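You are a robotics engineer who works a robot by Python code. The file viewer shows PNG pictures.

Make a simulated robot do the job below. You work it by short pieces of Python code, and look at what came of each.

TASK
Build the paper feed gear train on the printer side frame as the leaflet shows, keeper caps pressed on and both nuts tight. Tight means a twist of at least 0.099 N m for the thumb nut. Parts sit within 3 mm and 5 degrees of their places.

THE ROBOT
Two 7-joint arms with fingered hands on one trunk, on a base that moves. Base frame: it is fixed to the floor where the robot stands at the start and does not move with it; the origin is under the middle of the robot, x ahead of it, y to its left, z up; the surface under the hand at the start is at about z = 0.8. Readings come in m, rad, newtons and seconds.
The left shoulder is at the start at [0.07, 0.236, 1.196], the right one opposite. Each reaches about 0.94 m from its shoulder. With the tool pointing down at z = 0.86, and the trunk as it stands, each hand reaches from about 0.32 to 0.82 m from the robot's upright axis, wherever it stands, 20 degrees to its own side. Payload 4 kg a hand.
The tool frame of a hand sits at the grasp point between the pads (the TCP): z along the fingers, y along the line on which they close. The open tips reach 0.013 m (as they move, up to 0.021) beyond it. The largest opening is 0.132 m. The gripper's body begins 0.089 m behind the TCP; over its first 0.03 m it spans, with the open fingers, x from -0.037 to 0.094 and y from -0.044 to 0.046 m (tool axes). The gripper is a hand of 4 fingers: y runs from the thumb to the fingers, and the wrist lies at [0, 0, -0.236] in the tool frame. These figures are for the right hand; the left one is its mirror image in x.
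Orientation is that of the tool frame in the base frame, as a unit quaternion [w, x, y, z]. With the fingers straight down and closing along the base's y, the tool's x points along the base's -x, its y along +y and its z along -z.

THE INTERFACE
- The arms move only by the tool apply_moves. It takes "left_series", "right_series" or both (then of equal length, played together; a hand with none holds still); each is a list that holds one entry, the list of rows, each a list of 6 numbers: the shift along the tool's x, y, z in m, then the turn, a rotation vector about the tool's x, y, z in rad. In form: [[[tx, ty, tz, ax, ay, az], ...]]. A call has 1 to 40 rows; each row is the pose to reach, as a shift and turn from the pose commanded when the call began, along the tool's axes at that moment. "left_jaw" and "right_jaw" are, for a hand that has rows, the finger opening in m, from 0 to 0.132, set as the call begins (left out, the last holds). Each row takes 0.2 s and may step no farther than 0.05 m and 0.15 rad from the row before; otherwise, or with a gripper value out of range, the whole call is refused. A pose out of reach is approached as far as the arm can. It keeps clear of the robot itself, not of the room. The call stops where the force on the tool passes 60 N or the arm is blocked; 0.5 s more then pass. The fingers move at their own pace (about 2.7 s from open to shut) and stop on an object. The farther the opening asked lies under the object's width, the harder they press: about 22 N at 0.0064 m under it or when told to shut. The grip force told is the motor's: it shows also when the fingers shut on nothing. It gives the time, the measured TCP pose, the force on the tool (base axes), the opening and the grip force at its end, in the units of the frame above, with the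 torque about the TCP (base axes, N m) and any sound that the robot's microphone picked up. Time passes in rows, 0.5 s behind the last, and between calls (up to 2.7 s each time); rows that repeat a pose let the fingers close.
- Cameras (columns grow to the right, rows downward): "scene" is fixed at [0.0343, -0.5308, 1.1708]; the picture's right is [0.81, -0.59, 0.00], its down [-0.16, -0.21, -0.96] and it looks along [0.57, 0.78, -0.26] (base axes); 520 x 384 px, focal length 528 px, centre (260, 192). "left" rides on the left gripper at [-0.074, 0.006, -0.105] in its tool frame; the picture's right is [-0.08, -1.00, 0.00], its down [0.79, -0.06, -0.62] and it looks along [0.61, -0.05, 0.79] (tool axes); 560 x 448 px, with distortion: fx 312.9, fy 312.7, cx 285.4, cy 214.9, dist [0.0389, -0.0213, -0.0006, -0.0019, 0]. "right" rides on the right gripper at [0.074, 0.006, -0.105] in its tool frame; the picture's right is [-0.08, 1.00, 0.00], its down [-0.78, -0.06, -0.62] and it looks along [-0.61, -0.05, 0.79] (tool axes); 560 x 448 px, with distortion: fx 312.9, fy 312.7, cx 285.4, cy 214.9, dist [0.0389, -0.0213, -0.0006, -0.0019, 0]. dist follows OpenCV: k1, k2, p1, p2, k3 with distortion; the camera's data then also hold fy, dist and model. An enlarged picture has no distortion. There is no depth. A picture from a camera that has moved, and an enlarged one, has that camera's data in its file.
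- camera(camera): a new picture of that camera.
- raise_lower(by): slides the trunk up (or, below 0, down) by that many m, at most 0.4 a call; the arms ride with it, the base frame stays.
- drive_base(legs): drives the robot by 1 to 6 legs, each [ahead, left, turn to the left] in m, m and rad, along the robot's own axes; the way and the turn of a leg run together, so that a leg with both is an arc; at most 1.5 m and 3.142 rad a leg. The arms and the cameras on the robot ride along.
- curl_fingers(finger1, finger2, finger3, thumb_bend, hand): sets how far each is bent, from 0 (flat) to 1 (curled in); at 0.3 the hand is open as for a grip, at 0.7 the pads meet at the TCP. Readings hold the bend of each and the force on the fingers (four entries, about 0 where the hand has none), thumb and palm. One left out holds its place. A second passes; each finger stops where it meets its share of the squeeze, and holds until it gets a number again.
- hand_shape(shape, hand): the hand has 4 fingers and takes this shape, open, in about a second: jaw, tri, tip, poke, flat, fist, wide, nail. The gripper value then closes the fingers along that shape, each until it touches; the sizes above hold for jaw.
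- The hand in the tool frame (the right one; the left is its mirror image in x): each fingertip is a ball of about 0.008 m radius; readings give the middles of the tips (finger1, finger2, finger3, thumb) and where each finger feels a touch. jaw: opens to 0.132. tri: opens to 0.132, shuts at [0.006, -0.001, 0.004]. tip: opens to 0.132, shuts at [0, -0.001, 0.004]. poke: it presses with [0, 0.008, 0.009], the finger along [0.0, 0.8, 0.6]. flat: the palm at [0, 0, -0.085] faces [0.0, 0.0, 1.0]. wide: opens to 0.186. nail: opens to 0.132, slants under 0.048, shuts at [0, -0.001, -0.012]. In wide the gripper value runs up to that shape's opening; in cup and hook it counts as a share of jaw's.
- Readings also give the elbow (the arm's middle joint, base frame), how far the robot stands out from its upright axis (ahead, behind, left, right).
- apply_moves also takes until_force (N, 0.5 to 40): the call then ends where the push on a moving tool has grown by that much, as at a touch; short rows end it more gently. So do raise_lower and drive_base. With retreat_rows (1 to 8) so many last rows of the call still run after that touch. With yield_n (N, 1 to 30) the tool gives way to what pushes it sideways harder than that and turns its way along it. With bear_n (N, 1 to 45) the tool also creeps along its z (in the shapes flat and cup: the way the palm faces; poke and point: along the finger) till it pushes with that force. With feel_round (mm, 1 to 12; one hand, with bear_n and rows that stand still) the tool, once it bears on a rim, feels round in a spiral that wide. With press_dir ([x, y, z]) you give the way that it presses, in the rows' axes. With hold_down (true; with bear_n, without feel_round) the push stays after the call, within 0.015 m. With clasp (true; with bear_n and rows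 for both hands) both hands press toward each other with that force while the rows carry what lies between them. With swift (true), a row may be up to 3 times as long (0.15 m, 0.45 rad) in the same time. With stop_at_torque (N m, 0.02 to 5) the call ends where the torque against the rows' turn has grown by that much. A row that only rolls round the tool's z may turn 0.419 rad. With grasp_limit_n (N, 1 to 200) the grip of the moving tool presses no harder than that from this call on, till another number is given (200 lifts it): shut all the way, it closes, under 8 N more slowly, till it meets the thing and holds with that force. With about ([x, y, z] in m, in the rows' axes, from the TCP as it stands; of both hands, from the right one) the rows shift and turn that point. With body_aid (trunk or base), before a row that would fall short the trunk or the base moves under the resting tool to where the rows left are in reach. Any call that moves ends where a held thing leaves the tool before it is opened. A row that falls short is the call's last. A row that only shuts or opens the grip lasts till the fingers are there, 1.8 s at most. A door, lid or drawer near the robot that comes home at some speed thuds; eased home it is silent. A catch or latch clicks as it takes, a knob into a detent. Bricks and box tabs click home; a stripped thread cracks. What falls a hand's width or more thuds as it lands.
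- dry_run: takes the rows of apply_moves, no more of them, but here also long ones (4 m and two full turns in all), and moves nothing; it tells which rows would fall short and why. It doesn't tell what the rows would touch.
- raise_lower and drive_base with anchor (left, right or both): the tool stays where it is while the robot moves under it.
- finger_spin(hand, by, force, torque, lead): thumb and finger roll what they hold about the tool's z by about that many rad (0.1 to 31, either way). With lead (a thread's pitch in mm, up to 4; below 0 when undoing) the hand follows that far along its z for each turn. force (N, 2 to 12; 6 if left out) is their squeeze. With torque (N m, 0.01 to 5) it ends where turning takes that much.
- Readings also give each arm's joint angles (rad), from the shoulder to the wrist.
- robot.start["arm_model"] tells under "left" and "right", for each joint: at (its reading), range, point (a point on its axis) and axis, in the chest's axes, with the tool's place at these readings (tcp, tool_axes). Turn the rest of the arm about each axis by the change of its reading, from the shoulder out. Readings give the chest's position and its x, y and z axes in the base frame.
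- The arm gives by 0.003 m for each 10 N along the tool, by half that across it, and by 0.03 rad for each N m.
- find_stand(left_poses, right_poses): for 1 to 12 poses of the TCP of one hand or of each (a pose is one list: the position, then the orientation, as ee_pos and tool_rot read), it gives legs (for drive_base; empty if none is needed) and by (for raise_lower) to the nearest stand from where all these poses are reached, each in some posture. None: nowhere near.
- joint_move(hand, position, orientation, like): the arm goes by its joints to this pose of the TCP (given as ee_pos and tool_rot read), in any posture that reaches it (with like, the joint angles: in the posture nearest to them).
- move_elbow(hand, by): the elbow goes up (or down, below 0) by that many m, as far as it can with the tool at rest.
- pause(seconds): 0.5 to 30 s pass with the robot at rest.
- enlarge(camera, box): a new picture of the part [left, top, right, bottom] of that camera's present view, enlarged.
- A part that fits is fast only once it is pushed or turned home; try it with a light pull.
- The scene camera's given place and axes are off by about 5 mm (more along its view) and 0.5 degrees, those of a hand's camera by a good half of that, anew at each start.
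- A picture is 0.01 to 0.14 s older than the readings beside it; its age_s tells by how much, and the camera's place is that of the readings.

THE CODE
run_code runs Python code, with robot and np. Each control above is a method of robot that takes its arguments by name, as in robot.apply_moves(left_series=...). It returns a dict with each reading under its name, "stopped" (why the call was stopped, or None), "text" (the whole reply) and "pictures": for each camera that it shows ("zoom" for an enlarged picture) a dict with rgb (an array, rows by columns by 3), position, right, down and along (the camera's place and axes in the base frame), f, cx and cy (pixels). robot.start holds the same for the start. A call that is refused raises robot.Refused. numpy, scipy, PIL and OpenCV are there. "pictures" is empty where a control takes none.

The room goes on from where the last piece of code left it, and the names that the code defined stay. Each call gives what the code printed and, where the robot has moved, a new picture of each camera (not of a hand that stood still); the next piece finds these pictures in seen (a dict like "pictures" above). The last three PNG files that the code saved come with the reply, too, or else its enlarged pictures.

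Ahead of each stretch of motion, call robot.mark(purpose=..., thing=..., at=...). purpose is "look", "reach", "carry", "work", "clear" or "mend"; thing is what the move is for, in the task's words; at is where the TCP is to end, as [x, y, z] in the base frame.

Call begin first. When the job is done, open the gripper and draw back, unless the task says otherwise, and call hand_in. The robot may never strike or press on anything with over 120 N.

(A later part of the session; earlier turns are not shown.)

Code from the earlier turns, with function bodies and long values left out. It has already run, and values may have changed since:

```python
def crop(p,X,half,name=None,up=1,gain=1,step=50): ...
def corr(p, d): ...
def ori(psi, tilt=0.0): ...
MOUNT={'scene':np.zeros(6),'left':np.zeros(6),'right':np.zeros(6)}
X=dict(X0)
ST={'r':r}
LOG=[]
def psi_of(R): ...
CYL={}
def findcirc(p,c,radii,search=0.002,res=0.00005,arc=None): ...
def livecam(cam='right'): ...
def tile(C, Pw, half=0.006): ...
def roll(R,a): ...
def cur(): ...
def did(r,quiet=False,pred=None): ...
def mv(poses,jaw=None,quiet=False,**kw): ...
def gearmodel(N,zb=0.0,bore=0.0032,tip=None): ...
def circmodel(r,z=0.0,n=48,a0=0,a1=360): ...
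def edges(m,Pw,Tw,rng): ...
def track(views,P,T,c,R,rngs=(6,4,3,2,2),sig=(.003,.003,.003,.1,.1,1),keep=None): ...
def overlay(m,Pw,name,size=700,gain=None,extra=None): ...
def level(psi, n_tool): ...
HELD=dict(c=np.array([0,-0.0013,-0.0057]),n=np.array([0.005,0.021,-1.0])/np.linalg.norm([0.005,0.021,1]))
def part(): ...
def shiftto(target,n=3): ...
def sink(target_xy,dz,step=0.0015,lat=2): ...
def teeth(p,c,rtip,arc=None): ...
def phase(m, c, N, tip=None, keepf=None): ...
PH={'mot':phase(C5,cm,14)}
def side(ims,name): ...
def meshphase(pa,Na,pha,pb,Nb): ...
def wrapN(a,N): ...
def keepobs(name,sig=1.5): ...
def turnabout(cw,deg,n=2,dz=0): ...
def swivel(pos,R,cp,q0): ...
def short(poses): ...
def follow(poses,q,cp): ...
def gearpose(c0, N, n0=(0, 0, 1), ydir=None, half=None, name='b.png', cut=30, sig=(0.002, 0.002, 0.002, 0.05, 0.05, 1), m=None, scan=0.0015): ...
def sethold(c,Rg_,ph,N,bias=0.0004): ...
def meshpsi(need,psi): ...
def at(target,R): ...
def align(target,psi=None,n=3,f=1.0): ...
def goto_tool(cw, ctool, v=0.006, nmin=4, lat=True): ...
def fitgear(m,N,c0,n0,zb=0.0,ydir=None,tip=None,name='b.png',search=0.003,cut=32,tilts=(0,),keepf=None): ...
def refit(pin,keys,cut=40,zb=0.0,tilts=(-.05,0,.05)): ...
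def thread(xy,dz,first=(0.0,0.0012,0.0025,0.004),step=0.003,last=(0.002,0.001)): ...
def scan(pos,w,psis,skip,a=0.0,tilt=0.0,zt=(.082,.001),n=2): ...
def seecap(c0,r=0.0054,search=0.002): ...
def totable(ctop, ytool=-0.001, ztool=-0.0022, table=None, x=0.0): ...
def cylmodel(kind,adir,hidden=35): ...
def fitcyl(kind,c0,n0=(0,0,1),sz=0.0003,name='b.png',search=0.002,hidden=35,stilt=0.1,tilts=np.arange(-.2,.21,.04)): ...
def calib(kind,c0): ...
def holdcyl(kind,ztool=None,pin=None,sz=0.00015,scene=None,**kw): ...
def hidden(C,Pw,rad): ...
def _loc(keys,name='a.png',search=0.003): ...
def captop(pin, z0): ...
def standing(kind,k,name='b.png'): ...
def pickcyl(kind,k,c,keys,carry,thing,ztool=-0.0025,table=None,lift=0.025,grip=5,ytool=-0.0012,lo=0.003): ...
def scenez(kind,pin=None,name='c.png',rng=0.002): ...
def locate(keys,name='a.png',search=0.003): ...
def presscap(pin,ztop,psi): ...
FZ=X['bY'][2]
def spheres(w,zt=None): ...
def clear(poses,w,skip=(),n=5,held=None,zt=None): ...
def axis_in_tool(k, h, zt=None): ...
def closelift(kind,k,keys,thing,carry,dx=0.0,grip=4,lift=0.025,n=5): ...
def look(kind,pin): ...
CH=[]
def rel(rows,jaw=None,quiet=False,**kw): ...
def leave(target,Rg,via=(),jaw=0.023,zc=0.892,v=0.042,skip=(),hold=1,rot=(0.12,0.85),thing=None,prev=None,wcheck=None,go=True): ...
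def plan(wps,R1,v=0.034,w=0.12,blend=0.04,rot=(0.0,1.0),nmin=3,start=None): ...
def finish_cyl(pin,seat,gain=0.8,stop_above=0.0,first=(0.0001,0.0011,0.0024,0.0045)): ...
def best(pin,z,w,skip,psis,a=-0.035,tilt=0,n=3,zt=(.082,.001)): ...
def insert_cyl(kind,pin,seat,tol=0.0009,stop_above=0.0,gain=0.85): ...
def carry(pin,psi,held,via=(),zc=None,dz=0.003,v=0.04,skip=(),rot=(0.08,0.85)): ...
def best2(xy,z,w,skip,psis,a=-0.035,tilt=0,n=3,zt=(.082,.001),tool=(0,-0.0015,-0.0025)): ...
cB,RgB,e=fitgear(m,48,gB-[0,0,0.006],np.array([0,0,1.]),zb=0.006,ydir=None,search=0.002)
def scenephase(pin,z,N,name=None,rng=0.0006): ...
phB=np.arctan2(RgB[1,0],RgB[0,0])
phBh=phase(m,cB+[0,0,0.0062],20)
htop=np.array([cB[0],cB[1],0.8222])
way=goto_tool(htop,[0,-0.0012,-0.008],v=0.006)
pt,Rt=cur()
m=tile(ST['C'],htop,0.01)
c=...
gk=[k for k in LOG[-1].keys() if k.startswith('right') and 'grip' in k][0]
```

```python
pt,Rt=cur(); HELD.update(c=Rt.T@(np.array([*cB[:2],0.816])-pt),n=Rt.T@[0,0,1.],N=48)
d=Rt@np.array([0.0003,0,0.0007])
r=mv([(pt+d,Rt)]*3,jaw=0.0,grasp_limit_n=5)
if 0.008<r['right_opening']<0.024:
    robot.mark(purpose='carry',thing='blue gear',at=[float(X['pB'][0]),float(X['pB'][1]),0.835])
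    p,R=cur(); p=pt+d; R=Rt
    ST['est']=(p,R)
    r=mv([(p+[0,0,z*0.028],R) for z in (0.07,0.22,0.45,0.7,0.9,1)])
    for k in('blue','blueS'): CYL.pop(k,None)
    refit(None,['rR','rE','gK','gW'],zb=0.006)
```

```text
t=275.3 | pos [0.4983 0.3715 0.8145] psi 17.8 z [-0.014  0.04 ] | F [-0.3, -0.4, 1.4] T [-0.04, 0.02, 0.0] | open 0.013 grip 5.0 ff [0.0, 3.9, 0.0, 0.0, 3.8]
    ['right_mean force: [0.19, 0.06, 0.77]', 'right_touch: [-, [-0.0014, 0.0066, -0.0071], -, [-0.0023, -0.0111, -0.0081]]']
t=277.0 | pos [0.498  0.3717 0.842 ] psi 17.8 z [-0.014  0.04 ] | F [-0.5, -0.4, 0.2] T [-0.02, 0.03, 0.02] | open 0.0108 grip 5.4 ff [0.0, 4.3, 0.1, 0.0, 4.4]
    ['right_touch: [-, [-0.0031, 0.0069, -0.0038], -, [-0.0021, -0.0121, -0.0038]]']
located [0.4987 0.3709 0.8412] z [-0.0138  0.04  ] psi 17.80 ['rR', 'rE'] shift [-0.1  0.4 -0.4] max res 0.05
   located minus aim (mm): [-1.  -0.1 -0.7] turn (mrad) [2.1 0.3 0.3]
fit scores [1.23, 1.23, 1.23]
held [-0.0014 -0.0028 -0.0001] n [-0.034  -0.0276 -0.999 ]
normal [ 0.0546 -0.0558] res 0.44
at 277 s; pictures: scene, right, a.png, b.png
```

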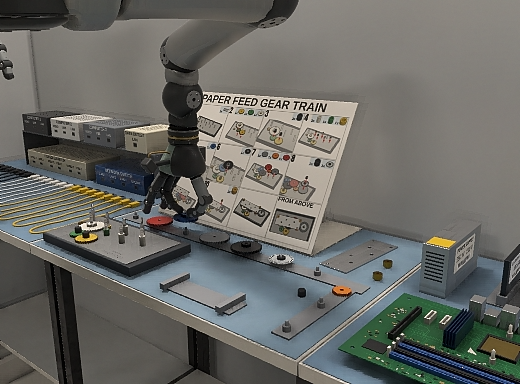

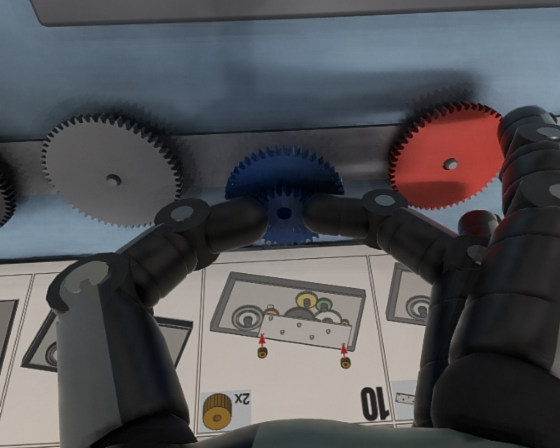

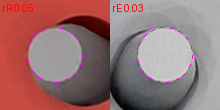

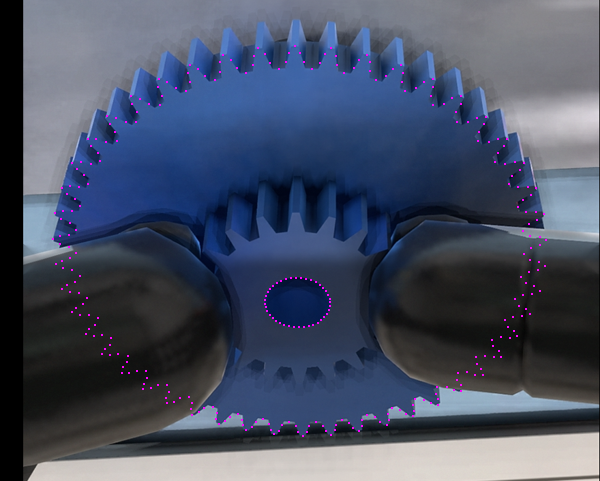

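```python
need=meshphase('pW',18,PH['Wh'],'pB',48); psiB=meshpsi(need,85); print('psi',psiB)
for h in (0.011,0.013,0.015):
    Rp=level(psiB,HELD['n']); p=at([*X['pB'][:2],FZ+h],Rp); print(h,clear([(p,Rp)],0.02,skip=['pinB','spB'],zt=(.082,.001),n=4))
way=carry('pB',psiB,(0.025,0.005),zc=0.885,dz=0.009,v=0.03,rot=(0.1,0.9))
if way:
    r=mv(way); refit('pB',['pK','pR','rR','p1','pO','p2','gW'],zb=0.006)
    C=corr(livecam('scene'),MOUNT['scene']); m=tile(C,part(),0.035); crop(m,part(),(220,110),'c.png',2.0,1.4,0)
```

```text
psi 82.87848549155761
0.011 frame -1.0(spare@0), framebase 0.8(spare@0), whiteS 5.2(finger@0), green 5.6(spare@0)
0.013 frame 1.0(spare@0), framebase 2.8(spare@0), whiteS 6.6(finger@0), green 6.9(spare@0)
0.015 frame 2.9(spare@0), framebase 4.8(spare@0), pinW 7.1(finger@0), green 7.6(spare@0)
17 pinW 6.5(held@16), pinK 11.1(held@16), red 20.8(spare@0), pegrR 21.7(spare@0), peggB 23.9(held@0) every row is in reach
t=280.6 | pos [0.3621 0.4369 0.8663] psi 82.9 z [0.034 0.03 ] | F [0.5, 0.1, -0.7] T [0.02, 0.01, 0.01] | open 0.0108 grip 4.4 ff [0.0, 4.2, 0.0, 0.0, 4.2]
    ['right_touch: [-, [-0.0035, 0.0061, -0.0043], -, [-0.0021, -0.0109, -0.0047]]']
located [0.3624 0.4361 0.8665] z [0.032  0.0296] psi 82.77 ['pK', 'pR', 'rR', 'p1'] shift [ 0.1  0.4 -0.7] max res 0.07
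   located minus aim (mm): [0.3 0.6 0.6] turn (mrad) [-0.7 -0.4 -1.4]
fit scores [1.27, 0.82, 0.85]
held [-0.0014 -0.0027 -0.    ] n [-0.038  -0.0258 -0.9989]
part - pin [0.24 0.64 9.49] normal [-0.0017  0.0049] res 0.47
at 281 s; pictures: scene, right, a.png, b.png, c.png
```

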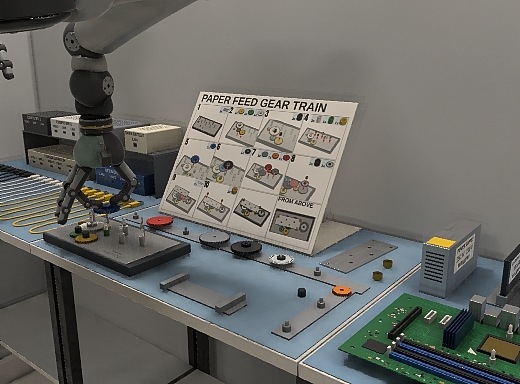

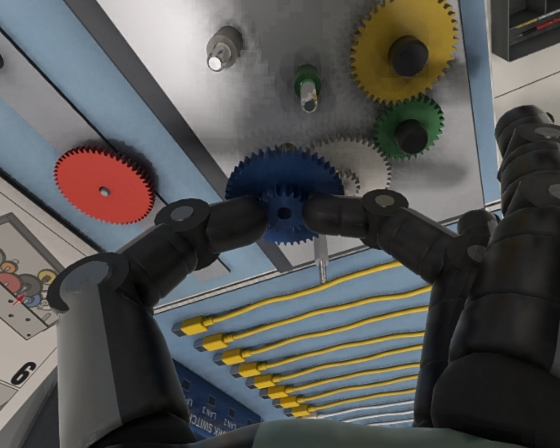

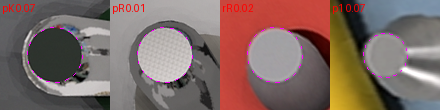

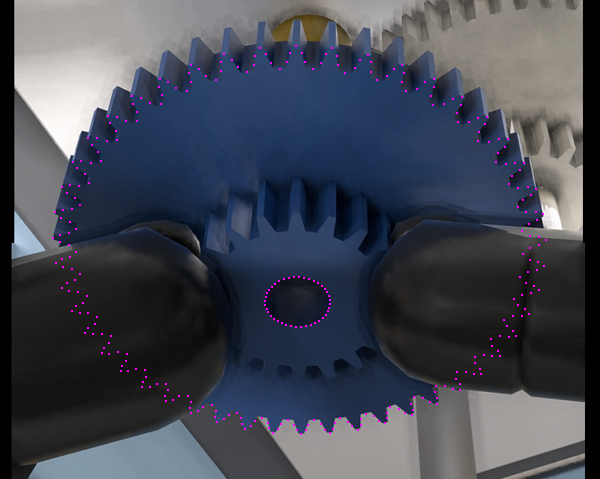

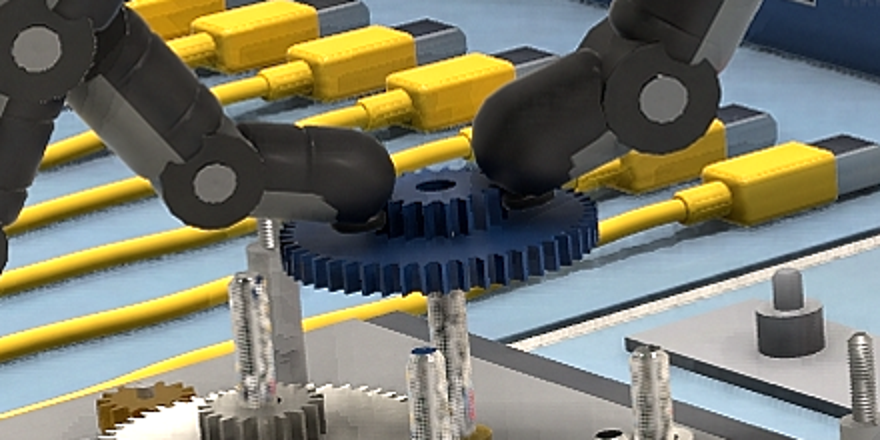

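```python
def thread_gear(pin,ztop,keys,zb=0.0,gain=0.8,thick=0.005,f=2.5,fit=True):
    e=(part()-X[pin])[:2]; gap=part()[2]-thick-X[pin][2]
    first=[gap*0.25,gap*0.65] if gap>0.002 else [0.0002]
    first+=[gap+x for x in (0.0002,0.0014,0.0028,0.005)]
    r=mv(thread(X[pin][:2]+e*(1-gain),part()[2]-ztop,first=first),until_force=f)
    if fit: refit(pin,keys,zb=zb)
    else: locate(keys)
    print('wheel top above frame %.1f'%((part()[2]-FZ)*1000))
    C=corr(livecam('scene'),MOUNT['scene']); m=tile(C,part(),0.04); crop(m,part(),(220,110),'c.png',2.0,1.4,0)
thread_gear('pB',FZ+0.0127,['pK','pR','rR','p1','pO','p2','gW','pW'],zb=0.006)
```

```text
t=283.7 | pos [0.3605 0.4339 0.8366] psi 82.9 z [0.034 0.03 ] | F [2.0, -1.2, -0.9] T [-0.01, -0.03, 0.01] | open 0.011 grip 5.3 ff [0.1, 4.4, 0.0, 0.0, 5.2]
    ['right_touch: [-, [-0.0032, 0.0068, -0.0041], -, [-0.0024, -0.0115, -0.0046]]']
located [0.3617 0.4356 0.837 ] z [0.0322 0.0302] psi 82.76 ['pK', 'pR', 'rR', 'p1', 'pW'] shift [0.1 0.4 0. ] max res 0.08
   located minus aim (mm): [-0.5  0.  -0.1] turn (mrad) [ 0.7 -0.1 -0.3]
fit scores [1.15, 0.84, 0.75]
held [-0.0014 -0.0028  0.0001] n [-0.0365 -0.0297 -0.9989]
part - pin [ -0.42   0.12 -20.08] normal [0.0018 0.0023] res 0.49
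wheel top above frame 12.5
at 284 s; pictures: scene, right, a.png, b.png, c.png
```

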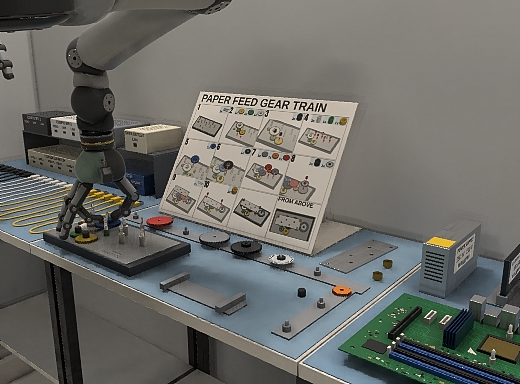

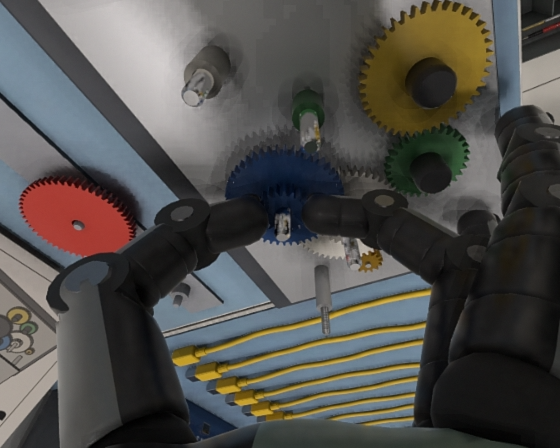

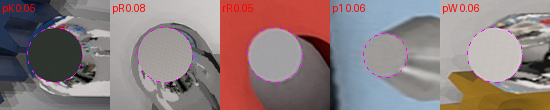

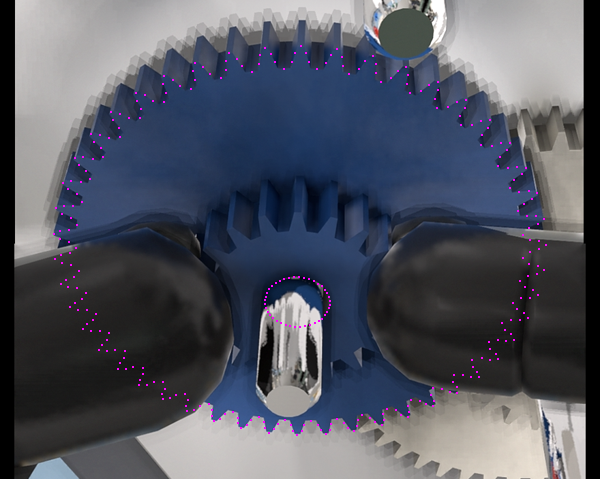

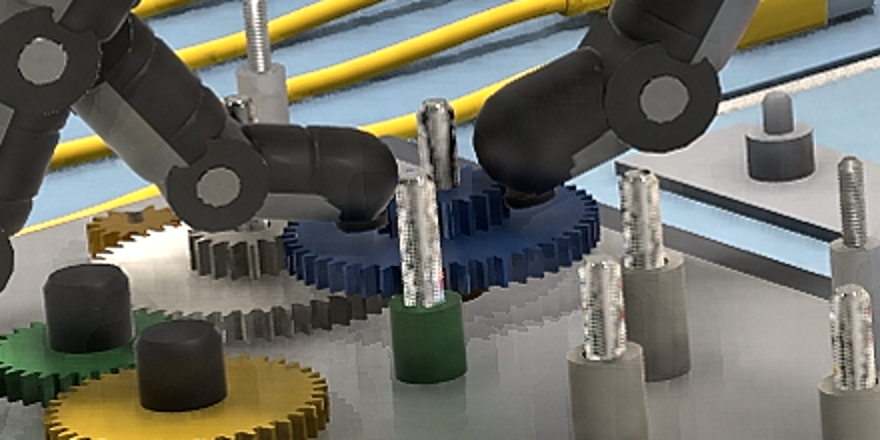

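```python
pt,Rt=cur(); phB_now=HELD['ph']+np.radians(psi_of(Rt))
# total turn of the blue gear since the rack, to carry the hub's tooth direction along
turn=np.radians(psi_of(Rt)-17.78); turn+=wrapN(phB_now-(phB+turn),48); PH['Bh']=(phBh+turn)%(2*np.pi/20); print('blue hub phase',np.degrees(PH['Bh']))
CYL['blue']=[X['pB'][0],X['pB'][1],0.025,FZ+0.011]; CYL['blueS']=[X['pB'][0],X['pB'][1],0.011,FZ+0.017]
print('pick black'); best2(X['gK'],0.816,0.028,['black','blackS','peggK'],range(10,140,10),zt=(.09,-.002),a=-0.04)
print('place black'); best2(X['pK'],FZ+0.018,0.02,['pinK','spK'],list(range(20,40,5))+list(range(80,140,5)),a=0.02,tool=(0,-0.0025,0))
```

```text
blue hub phase 5.746698714544276
pick black
  10: grey -5.6(spare@0), pegrE 4.7(spare@0), strip1 8.1(spare@0)
  20: grey -5.6(spare@0), pegrE 4.6(spare@0), strip1 7.9(spare@0)
  30: grey -5.6(spare@0), pegrE -1.1(spare@0), framebase 2.7(spare@0)
  40: grey -5.6(spare@0), framebase -3.8(spare@0), pegrE 3.4(spare@0)
  50: grey -3.3(spare@0), framebase 0.9(spare@0), strip1 10.5(thumb@0)
  60: framebase -1.8(spare@0), grey 7.6(spare@0), strip1 10.5(thumb@0)
  70: framebase -2.5(spare@0), frame 7.1(spare@0), strip1 10.9(thumb@0)
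  80: framebase 5.9(spare@0), strip1 11.4(thumb@0), leaflet 17.7(thumb@0)
  90: strip1 11.8(thumb@0), leaflet 15.7(thumb@0), framebase 20.5(spare@0)
  100: strip1 12.0(thumb@0), leaflet 14.7(thumb@0), stand 22.8(thumb@0)
  110: strip1 12.0(thumb@0), leaflet 14.8(thumb@0), stand 22.9(thumb@0)
  120: strip1 11.7(thumb@0), leaflet 16.0(thumb@0), stand 23.7(thumb@0)
  130: strip1 11.3(thumb@0), leaflet 18.2(thumb@0), stand 25.4(thumb@0)
place black
  20: mot 1.1(spare@0), post1 2.5(spare@0), white 3.5(spare@0)
  25: mot 0.4(spare@0), pinR 3.2(thumb@0), white 3.3(spare@0)
  30: mot 0.4(spare@0), pinR 0.6(thumb@0), white 3.5(spare@0)
  35: pinR -1.8(thumb@0), mot 1.9(spare@0), white 4.3(spare@0)
  80: pinR 0.7(thumb@0), spR 7.6(thumb@0), capY 8.0(finger@0)
  85: pinR 3.2(thumb@0), capY 7.4(finger@0), spR 8.9(thumb@0)
  90: pinR 5.8(thumb@0), capY 7.0(finger@0), spR 10.3(thumb@0)
  95: capY 7.0(finger@0), pinR 8.4(thumb@0), blue 10.2(thumb@0)
  100: capY 7.1(finger@0), blue 9.6(thumb@0), pinR 10.9(thumb@0)
  105: capY 7.6(finger@0), blue 9.2(thumb@0), blueS 12.7(thumb@0)
  110: capY 8.3(finger@0), blue 8.8(thumb@0), blueS 11.4(thumb@0)
  115: blue 8.6(thumb@0), capY 9.3(finger@0), blueS 10.2(thumb@0)
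  120: pinB 7.7(thumb@0), blue 8.6(thumb@0), blueS 8.9(thumb@0)
  125: pinB 5.1(thumb@0), blueS 7.8(thumb@0), blue 8.6(thumb@0)
  130: pinB 2.4(thumb@0), blueS 6.9(thumb@0), frame 8.2(spare@0)
  135: pinB -0.3(thumb@0), blueS 6.2(thumb@0), frame 7.4(spare@0)
at 284 s; pictures: none, as the robot has not moved
```

```python
gK=X['gK']; RK=roll(ori(94),-0.04)
tK=np.array([gK[0],gK[1],gK[2]+0.016])-RK@[0,-0.0015,-0.0025]
r=leave(tK,RK,via=[],jaw=0.028,zc=0.885,skip=['spB','pinB','blue','blueS','frame','framebase'],thing='black gear',prev='blue gear',rot=(0.2,0.9),hold=2,v=0.036)
locate(['gK','rN','rE','gB','rR'])
m=tile(ST['C'],gK-[0,0,0.006],0.034); cK,RgK,e=fitgear(m,56,gK-[0,0,0.006],np.array([0,0,1.]),zb=0.006,ydir=None,search=0.002); print(cK,RgK[:,2],e)
phK=np.arctan2(RgK[1,0],RgK[0,0]); phKh=phase(m,cK+[0,0,0.0062],16); print(np.degrees(phK)%(360/56),np.degrees(phKh))
C=corr(livecam('scene'),MOUNT['scene']); c_=np.array([0.355,0.44,0.835]); m=tile(C,c_,0.04); crop(m,c_,(240,130),'c.png',1.8,1.4,0)
```

```text
17 whiteS 5.5(finger@0), pinW 7.5(finger@0), white 7.9(finger@0), capG 8.0(finger@0), pinG 13.5(finger@0) every row is in reach
t=289.2 | pos [0.5411 0.2164 0.8369] psi 93.8 z [-0.037 -0.007] | F [0.0, 0.0, -1.0] T [0.0, -0.02, -0.01] | open 0.028 grip 0.0 ff [0.0, 0.1, 0.1, 0.0, 0.1]
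located [0.5395 0.2164 0.8371] z [-0.0375 -0.0055] psi 93.88 ['gK', 'rE', 'rR'] shift [ 0.6  0.1 -0.2] max res 0.04
   located minus aim (mm): [-0.3  1.5  1.2] turn (mrad) [-2.8 -2.4 -2. ]
fit scores [1.27]
[0.5414 0.2155 0.8156] [-0.0006 -0.0001  1.    ] 0.45904926054665074
2.165018177736224 14.999999999999998
at 289 s; pictures: scene, right, a.png, b.png, c.png
```

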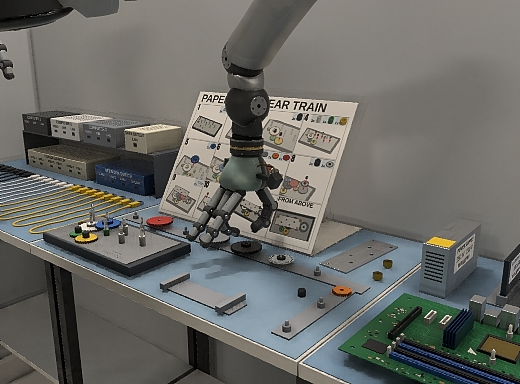

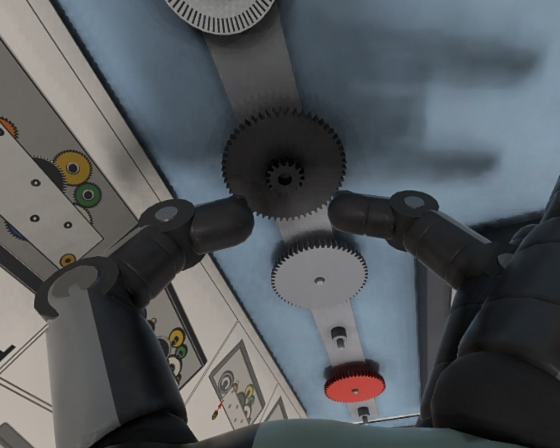

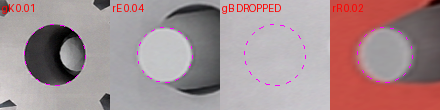

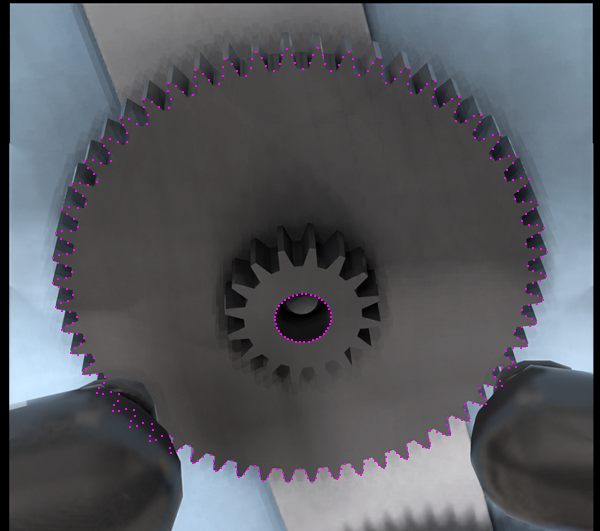

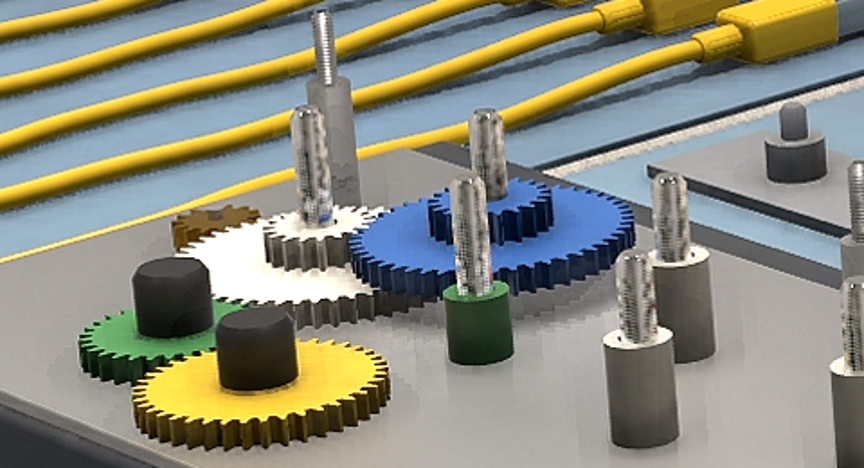

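```python
PH['Bh2']=scenephase('pB',FZ+0.017,20,'c.png')
htop=np.array([cK[0],cK[1],0.822])
way=goto_tool(htop,[0,-0.0012,-0.0082],v=0.006)
r=mv(way,until_force=2.0)
locate(['gK','rN','rE','rR'])
pt,Rt=cur(); m=tile(ST['C'],htop,0.01); c,q=findcirc(m,htop,0.0032,0.002); dK=Rt.T@(c-pt); print('hub top in tool',dK)
```

```text
pB phase 6.50 deg of 18.00 dx -0.6 dz -0.6
t=291.3 | pos [0.5396 0.2146 0.8145] psi 93.8 z [-0.037 -0.007] | F [0.2, -0.3, 0.8] T [0.02, 0.02, 0.01] | open 0.0278 grip 0.2 ff [0.1, 0.1, 0.0, 0.1, 0.1]
    ["stopped in row 7 (right hand): the force on the tool changed by as much as was asked; the commanded pose now lies on the row's line, as far along as the tool got"]
located [0.54   0.2144 0.8136] z [-0.0366 -0.007 ] psi 93.79 ['gK', 'rE'] shift [ 0.9 -0.2  0.2] max res 0.17
hub top in tool [-0.0007 -0.0013 -0.0085]
at 291 s; pictures: scene, right, c.png, a.png
```

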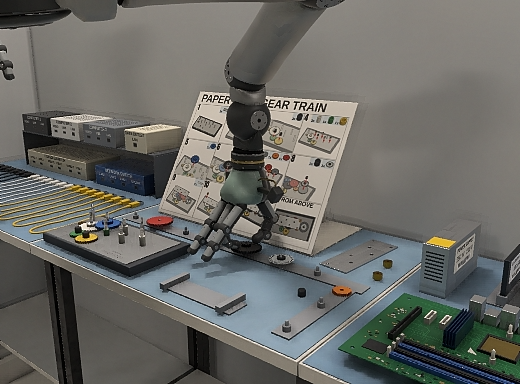

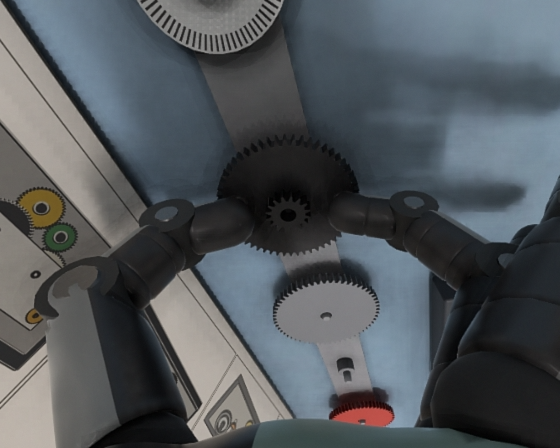

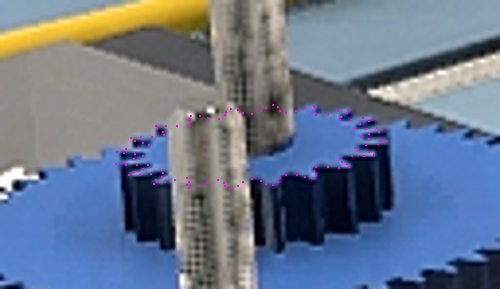

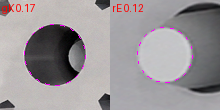

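```python
PH['Bh']=np.radians(6.1)
pt,Rt=cur(); HELD.update(c=Rt.T@(np.array([*cK[:2],0.8158])-pt)+[0,-0.001,0.002],n=Rt.T@[0,0,1.],N=56); psiK0=psi_of(Rt)
d=Rt@np.array([-0.0006,0,0.0])
r=mv([(pt+d,Rt)]*3,jaw=0.0,grasp_limit_n=5)
if 0.004<r['right_opening']<0.02:
    robot.mark(purpose='carry',thing='black gear',at=[float(X['pK'][0]),float(X['pK'][1]),0.842])
    p,R=pt+d,Rt; ST['est']=(p,R)
    r=mv([(p+[0,0,z*0.028],R) for z in (0.07,0.22,0.45,0.7,0.9,1)])
    for k in('black','blackS'): CYL.pop(k,None)
    refit(None,['rR','rE','rN'],zb=0.006)
```

```text
t=292.4 | pos [0.5396 0.2148 0.8149] psi 94.0 z [-0.037 -0.007] | F [0.2, 0.2, 1.7] T [0.02, -0.01, 0.0] | open 0.0101 grip 4.6 ff [0.0, 2.1, 0.0, 0.1, 2.7]
    ['right_mean force: [-0.07, -0.14, 0.57]', 'right_touch: [-, [-0.0005, 0.0059, -0.0076], -, [0.0, -0.01, -0.0072]]']
t=294.1 | pos [0.5416 0.2159 0.8427] psi 94.0 z [-0.035 -0.005] | F [-0.1, 0.3, -0.4] T [-0.01, 0.04, -0.01] | open 0.0083 grip 5.2 ff [0.0, 4.1, 0.1, 0.1, 4.0]
    ['right_touch: [-, [-0.0005, 0.0047, -0.003], -, [-0.0012, -0.0096, -0.0038]]']
located [0.54   0.2154 0.8416] z [-0.0364 -0.0052] psi 93.93 ['rR', 'rE'] shift [0.8 0.3 0. ] max res 0.07
   located minus aim (mm): [ 0.   0.4 -0.1] turn (mrad) [ 1.8 -0.2  2.3]
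fit scores [1.25, 0.79, 0.71]
held [ 0.     -0.0023 -0.0001] n [ 0.0028 -0.0345 -0.9994]
normal [0.0709 0.0048] res 0.46
at 294 s; pictures: scene, right, a.png, b.png
```

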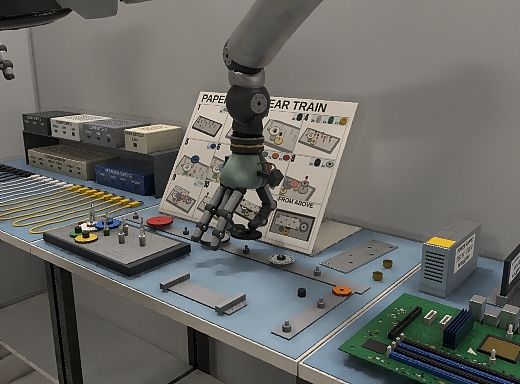

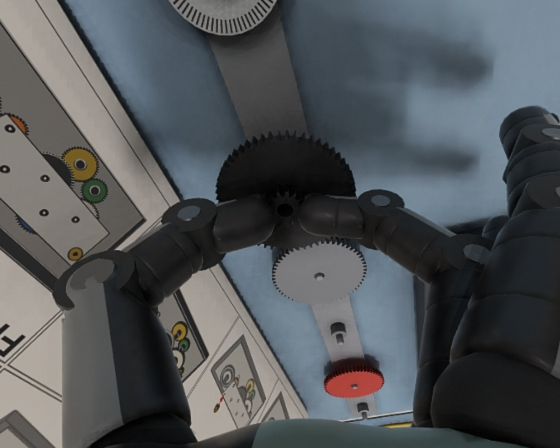

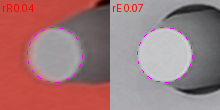

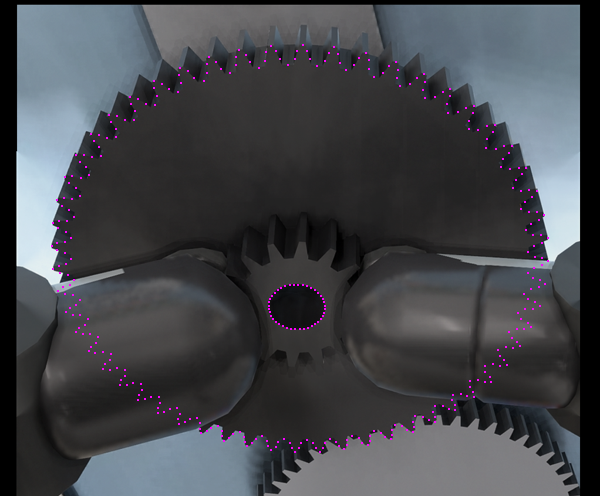

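```python
need=meshphase('pB',20,PH['Bh'],'pK',56); psiK=meshpsi(need,100); print('psi',psiK)
for h in (0.017,0.018):
    Rp=level(psiK,HELD['n']); p=at([*X['pK'][:2],FZ+h],Rp); print(h,clear([(p,Rp)],0.02,skip=['pinK','spK'],zt=(.082,.001),n=4))
way=carry('pK',psiK,(0.029,0.005),zc=0.888,dz=0.009,v=0.032,rot=(0.1,0.9))
if way:
    r=mv(way); refit('pK',['pW','pR','pO','rR','p1','p2','gW','mot','pB'],zb=0.006)
    C=corr(livecam('scene'),MOUNT['scene']); m=tile(C,part(),0.035); crop(m,part(),(220,110),'c.png',2.0,1.4,0)
```

```text
psi 100.99661256514628
0.017 capY 5.8(finger@0), blue 8.7(thumb@0), pinY 11.4(finger@0), pinR 11.4(thumb@0)
0.018 capY 6.7(finger@0), blue 9.6(thumb@0), pinR 11.4(thumb@0), pinY 12.3(finger@0)
14 pinR 9.2(held@13), pinB 9.8(held@13), blueS 19.9(held@13), capY 20.1(held@13), spR 20.2(held@13) every row is in reach
t=298.0 | pos [0.3449 0.4005 0.8661] psi 101.4 z [0.032 0.007] | F [0.7, -0.4, -0.5] T [-0.06, 0.01, -0.03] | open 0.0082 grip 5.5 ff [0.0, 4.0, 0.1, 0.0, 4.0]
    ['right_touch: [-, [-0.0015, 0.0047, -0.0039], -, [-0.0004, -0.0104, -0.0043]]']
located [0.3453 0.4008 0.8657] z [0.0299 0.0075] psi 101.44 ['pW', 'pR', 'pO', 'rR', 'p1', 'p2', 'mot'] shift [ 0.   0.4 -0.2] max res 0.13
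   located minus aim (mm): [-1.5 -0.8 -0.2] turn (mrad) [3.5 4.4 7.8]
fit scores [1.38, 0.98, 0.84]
held [-0.0001 -0.0023 -0.0001] n [ 0.0113 -0.0376 -0.9992]
part - pin [-1.52 -0.68  8.72] normal [ 0.0092 -0.0111] res 0.49
at 298 s; pictures: scene, right, a.png, b.png, c.png
```

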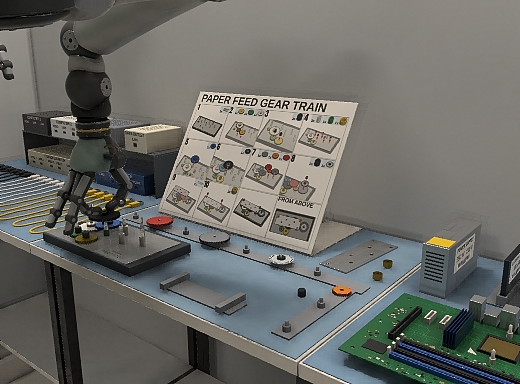

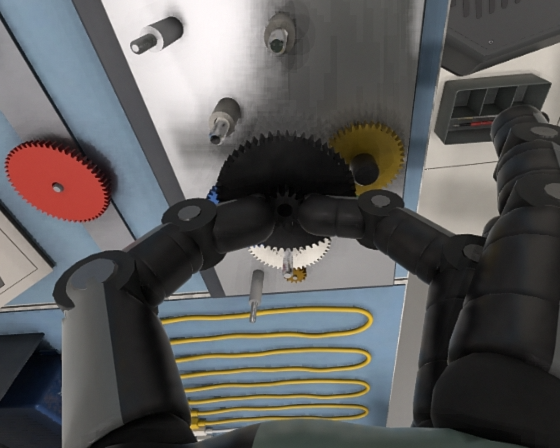

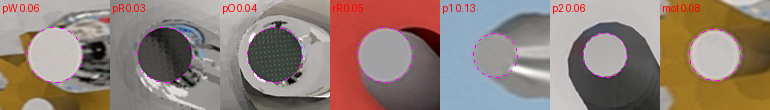

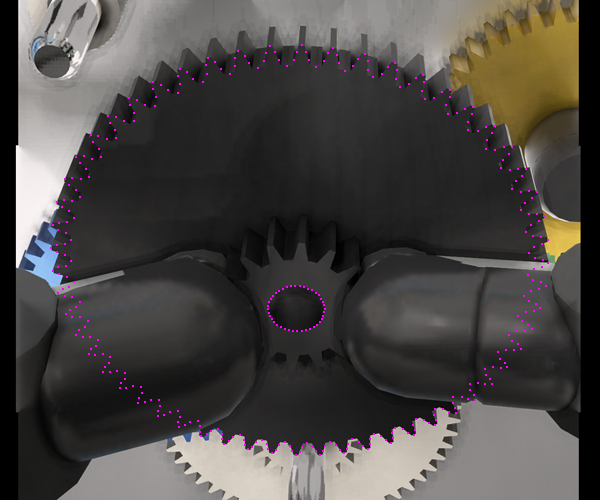

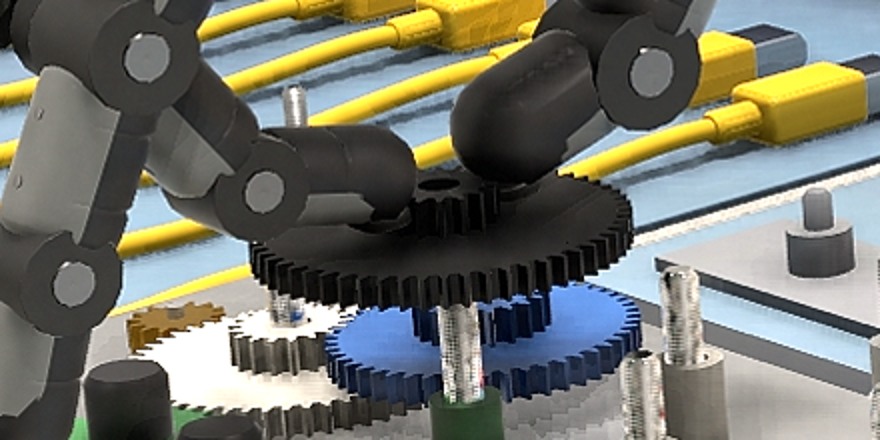

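```python
thread_gear('pK',FZ+0.0178,['pW','pR','pO','rR','p1','p2','gW','mot','pB'],zb=0.006,gain=0.85)
```

```text
t=301.0 | pos [0.349  0.4017 0.845 ] psi 101.4 z [0.032 0.007] | F [-1.7, 0.3, 0.8] T [-0.03, -0.02, 0.01] | open 0.0083 grip 4.7 ff [0.1, 5.1, 0.0, 0.0, 3.3]
    ['right_touch: [-, [-0.0007, 0.0066, -0.0045], -, [-0.0016, -0.0089, -0.0043]]']
located [0.3476 0.4015 0.8437] z [0.0296 0.0072] psi 101.44 ['pW', 'pR', 'pO', 'rR', 'p1', 'p2', 'mot', 'pB'] shift [ 0.4  0.1 -0.7] max res 0.11
   located minus aim (mm): [1.1 0.1 1.5] turn (mrad) [-0.4  0.3  0.1]
fit scores [1.15, 1.15, 0.77]
held [-0.0002 -0.0018  0.    ] n [ 0.0309 -0.0161 -0.9994]
part - pin [  0.3    0.   -13.43] normal [-0.0076 -0.0343] res 0.46
wheel top above frame 19.1
at 301 s; pictures: scene, right, a.png, b.png, c.png
```

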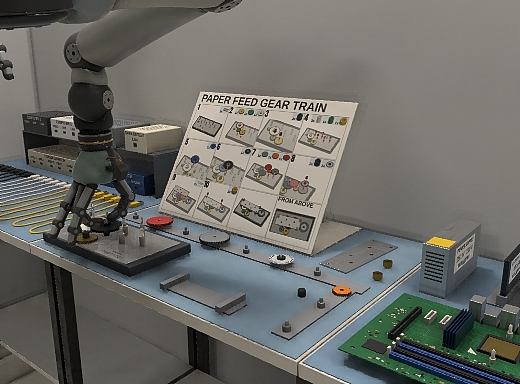

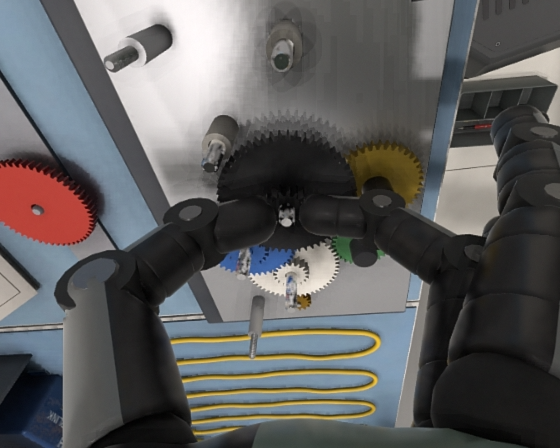

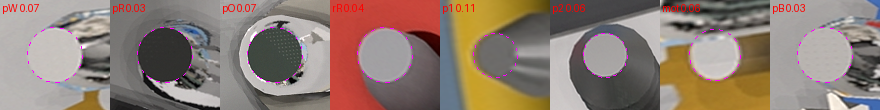

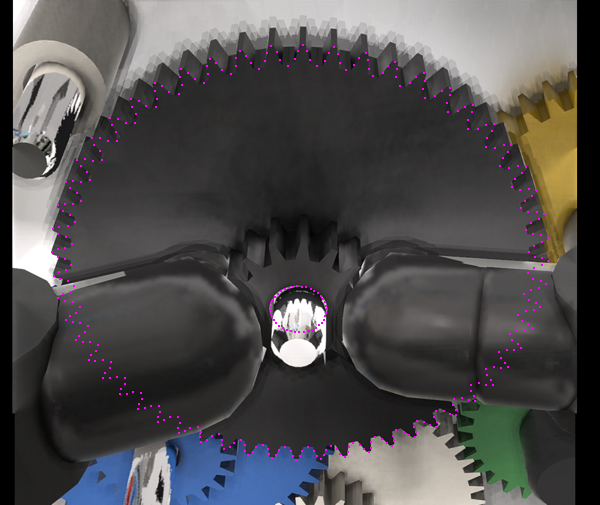

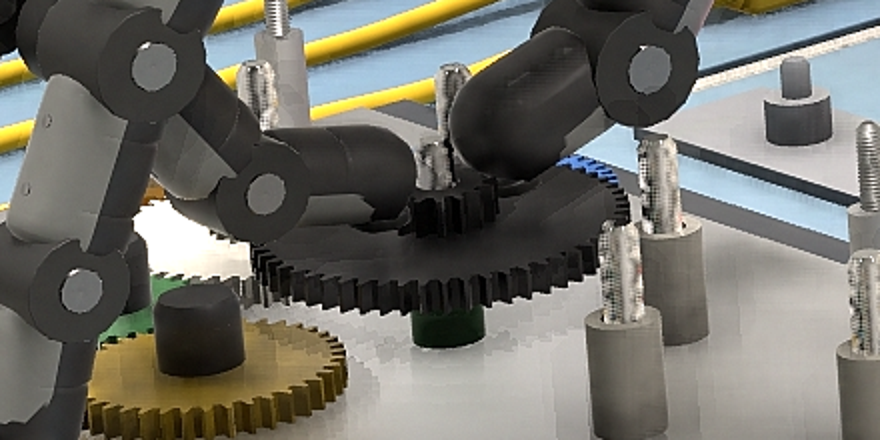

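```python
pt,Rt=cur(); phK_now=HELD['ph']+np.radians(psi_of(Rt)); turn=np.radians(psi_of(Rt)-psiK0); turn+=wrapN(phK_now-(phK+turn),56); PH['Kh']=(phKh+turn)%(2*np.pi/16); print('black hub phase',np.degrees(PH['Kh']))
CYL['black']=[X['pK'][0],X['pK'][1],0.029,FZ+0.017]; CYL['blackS']=[X['pK'][0],X['pK'][1],0.009,FZ+0.023]
print('pick red'); best2(X['rR'],0.8135,0.066,['red','pegrR'],range(0,80,10),zt=(.09,-.002),a=-0.02,tool=(0,-0.001,0.005),n=4)
print('place red'); best2(X['pR'],FZ+0.0225,0.06,['pinR','spR'],list(range(95,135,5)),a=-0.02,tool=(0,-0.001,0.005),n=4)
print(LOG[5].get('right_fingertips'),LOG[5]['right_opening'],LOG[5].get('right_shape')); print([(round(L['right_opening'],3),L.get('right_shape'),L['right_fingertips']) for L in LOG if 'right_opening' in L and L['right_opening']>0.044][:12])
```

```text
black hub phase 3.1662082405277743
pick red
  0: peggW -0.4(spare@0), strip1 0.8(thumb@0), leaflet 20.3(spare@0), peggB 21.0(thumb@0)
  10: strip1 0.8(thumb@0), peggW 5.6(spare@0), peggB 18.1(thumb@0), framebase 33.1(spare@0)
  20: strip1 0.8(thumb@0), peggW 5.8(spare@0), peggB 18.1(thumb@0), framebase 19.2(spare@0)
  30: peggW -0.4(spare@0), strip1 0.8(thumb@0), framebase 4.4(spare@0), frame 20.4(spare@0)
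  40: framebase -8.2(spare@0), strip1 0.8(thumb@0), peggW 6.0(spare@0), frame 6.0(spare@0)
  50: framebase -8.2(spare@0), frame -2.8(spare@0), strip1 1.8(thumb@0), peggW 15.9(spare@0)
  60: frame -10.2(spare@0), framebase -8.2(spare@0), strip1 4.9(thumb@0), blue 7.5(spare@0)
  70: frame -10.2(spare@0), framebase -8.2(spare@0), blue -7.8(spare@0), white 1.5(spare@0)
place red
  95: black -3.7(finger@0), blackS 7.5(finger@0), capY 7.6(spare@0), pinY 13.2(spare@0)
  100: black -3.7(finger@0), capY 9.6(spare@0), blackS 10.5(finger@0), frame 13.2(thumb@0)
  105: black -3.2(finger@0), capY 13.1(spare@0), frame 13.2(thumb@0), blackS 13.4(finger@0)
  110: black -1.5(finger@0), frame 13.2(thumb@0), spO 13.4(finger@0), framebase 15.2(thumb@0)
  115: black 0.7(finger@0), spO 10.1(finger@0), pinO 12.1(finger@0), frame 13.2(thumb@0)
  120: black 3.1(finger@0), spO 6.9(finger@0), pinO 8.8(finger@0), frame 13.2(thumb@0)
  125: spO 3.7(finger@0), pinO 5.4(finger@0), black 5.5(finger@0), frame 13.2(thumb@0)
  130: spO 0.6(finger@0), pinO 2.0(finger@0), black 7.9(finger@0), frame 13.2(thumb@0)
[[0.0228, 0.1006, -0.0101], [0.0, 0.0338, 0.0047], [-0.0232, 0.1038, -0.0117], [-0.0003, -0.0356, 0.0033]] 0.052 tip
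[(0.054, 'tip', [[0.0229, 0.1011, -0.0107], [0.0, 0.0352, 0.0062], [-0.0235, 0.1008, -0.011], [0.0002, -0.0367, 0.0039]]), (0.123, 'nail', [[0.0229, 0.1011, -0.0107], [-0.0005, 0.0728, 0.0055], [-0.0235, 0.1008, -0.011], [-0.0003, -0.0715, 0.0049]]), (0.049, 'nail', [[0.0231, 0.1027, -0.0123], [0.0002, 0.0321, -0.0102], [-0.023, 0.1, -0.0103], [-0.0007, -0.0329, -0.0133]]), (0.131, 'tip', [[0.0231, 0.1027, -0.0123], [0.0005, 0.0728, 0.0067], [-0.0231, 0.1017, -0.01], [-0.0006, -0.0733, 0.0041]]), (0.053, 'tip', [[0.0228, 0.1006, -0.0101], [0.0, 0.0338, 0.0047], [-0.0232, 0.1038, -0.0117], [-0.0003, -0.0356, 0.0033]]), (0.052, 'tip', [[0.0228, 0.1006, -0.0101], [0.0, 0.0338, 0.0047], [-0.0232, 0.1038, -0.0117], [-0.0003, -0.0356, 0.0033]]), (0.06, 'tip', [[0.023, 0.1008, -0.0112], [0.0002, 0.0381, 0.0055], [-0.0235, 0.0958, -0.006], [-0.0004, -0.0397, 0.003]]), (0.132, 'nail', [[0.023, 0.1008, -0.0112], [0.0002, 0.0729, 0.0047], [-0.0229, 0.0991, -0.0094], [0.0004, -0.0725, 0.0042]]), (0.049, 'nail', [[0.0234, 0.1, -0.0098], [0.0009, 0.0313, -0.0119], [-0.023, 0.102, -0.0118], [-0.0004, -0.0362, -0.0098]]), (0.049, 'nail', [[0.0231, 0.1008, -0.0106], [0.0006, 0.0323, -0.0105], [-0.023, 0.102, -0.0118], [0.0002, -0.0338, -0.0111]]), (0.049, 'nail', [[0.0232, 0.0998, -0.0107], [0.0006, 0.0323, -0.0105], [-0.023, 0.102, -0.0118], [0.0, -0.0341, -0.013]]), (0.131, 'tip', [[0.0232, 0.1005, -0.0108], [0.0002, 0.0738, 0.0058], [-0.0227, 0.1006, -0.0095], [0.0, -0.0733, 0.004]])]
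at 301 s; pictures: none, as the robot has not moved
```

```python
p,R=cur(); rR=X['rR']; RR=roll(ori(22),-0.02)
mid=np.array([p[0]+0.025,p[1]+0.008,0.892])
way=[(p,R)]*2+plan([np.r_[p[:2],0.882],mid],roll(ori(88),0.0),v=0.03,w=0.1,rot=(0.45,1.0),blend=0.02)
print(len(way),clear(way,0.021,skip=['spK','pinK','black','blackS'],zt=(.092,-.004)),short(way))
robot.mark(purpose='clear',thing='black gear',at=list(map(float,mid)))
r=mv(way,jaw=0.021,grasp_limit_n=200)
tg=np.array([rR[0],rR[1],0.8138+0.02])-RR@[0,-0.001,0.005]
robot.mark(purpose='reach',thing='red gear',at=[float(rR[0]),float(rR[1]),0.819])
did(robot.hand_shape(shape='tip',hand='right')); ST['shape']='tip'
way=plan([np.array([rR[0]-0.008,rR[1]-0.003,0.892]),tg],RR,v=0.03,w=0.13,rot=(0.0,0.8),blend=0.05,nmin=8)
print(len(way),clear(way,0.068,zt=None),clear(way[:5],0.12,zt=None),short(way))
r=mv(way,jaw=0.068,grasp_limit_n=200)
locate(['rR','gW','rE','gB'][:1]+['rE','p1','p2'])
C=corr(livecam('scene'),MOUNT['scene']); c_=np.array([0.355,0.41,0.838]); m=tile(C,c_,0.05); crop(m,c_,(240,130),'c.png',1.8,1.4,0)
```

```text
9 capY 8.2(finger@0), blue 10.8(thumb@0), pinR 11.4(thumb@0), pinY 13.7(finger@0), spR 13.8(thumb@0) every row is in reach
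t=304.3 | pos [0.3726 0.4102 0.892 ] psi 88.1 z [ 0.007 -0.004] | F [0.3, -0.7, 0.6] T [-0.02, 0.01, -0.02] | open 0.0209 grip 0.0 ff [0.0, 0.2, 0.1, 0.0, 0.2]
t=305.2 | pos [0.374  0.4092 0.891 ] psi 87.9 z [ 0.007 -0.002] | F [-0.3, -0.1, 0.4] T [0.03, 0.03, -0.01] | open 0.1228 grip 0.0 ff [0.0, 0.0, 0.0, 0.2, 0.0]
17 red 13.0(finger@16), pinB 19.2(finger@4), strip1 21.0(thumb@16), pinK 21.6(finger@1), peggB 24.6(thumb@16) pinW 21.8(finger@4), pinB 26.6(finger@4), pinK 33.8(finger@3), black 34.7(finger@2), capY 35.6(finger@0) every row is in reach
t=309.0 | pos [0.4783 0.4468 0.8395] psi 21.9 z [-0.008  0.019] | F [0.4, -0.5, 0.1] T [0.0, 0.0, 0.0] | open 0.0674 grip 0.0 ff [0.0, 0.0, 0.0, 0.0, 0.0]
located [0.4789 0.4456 0.8382] z [-0.0092  0.0171] psi 21.90 ['rR'] shift [-1.2 -0.5 -0. ] max res 0.04
   located minus aim (mm): [-0.1 -1.8 -0.6] turn (mrad) [-1.4  1.7 -1.8]
at 309 s; pictures: scene, right, a.png, c.png
```

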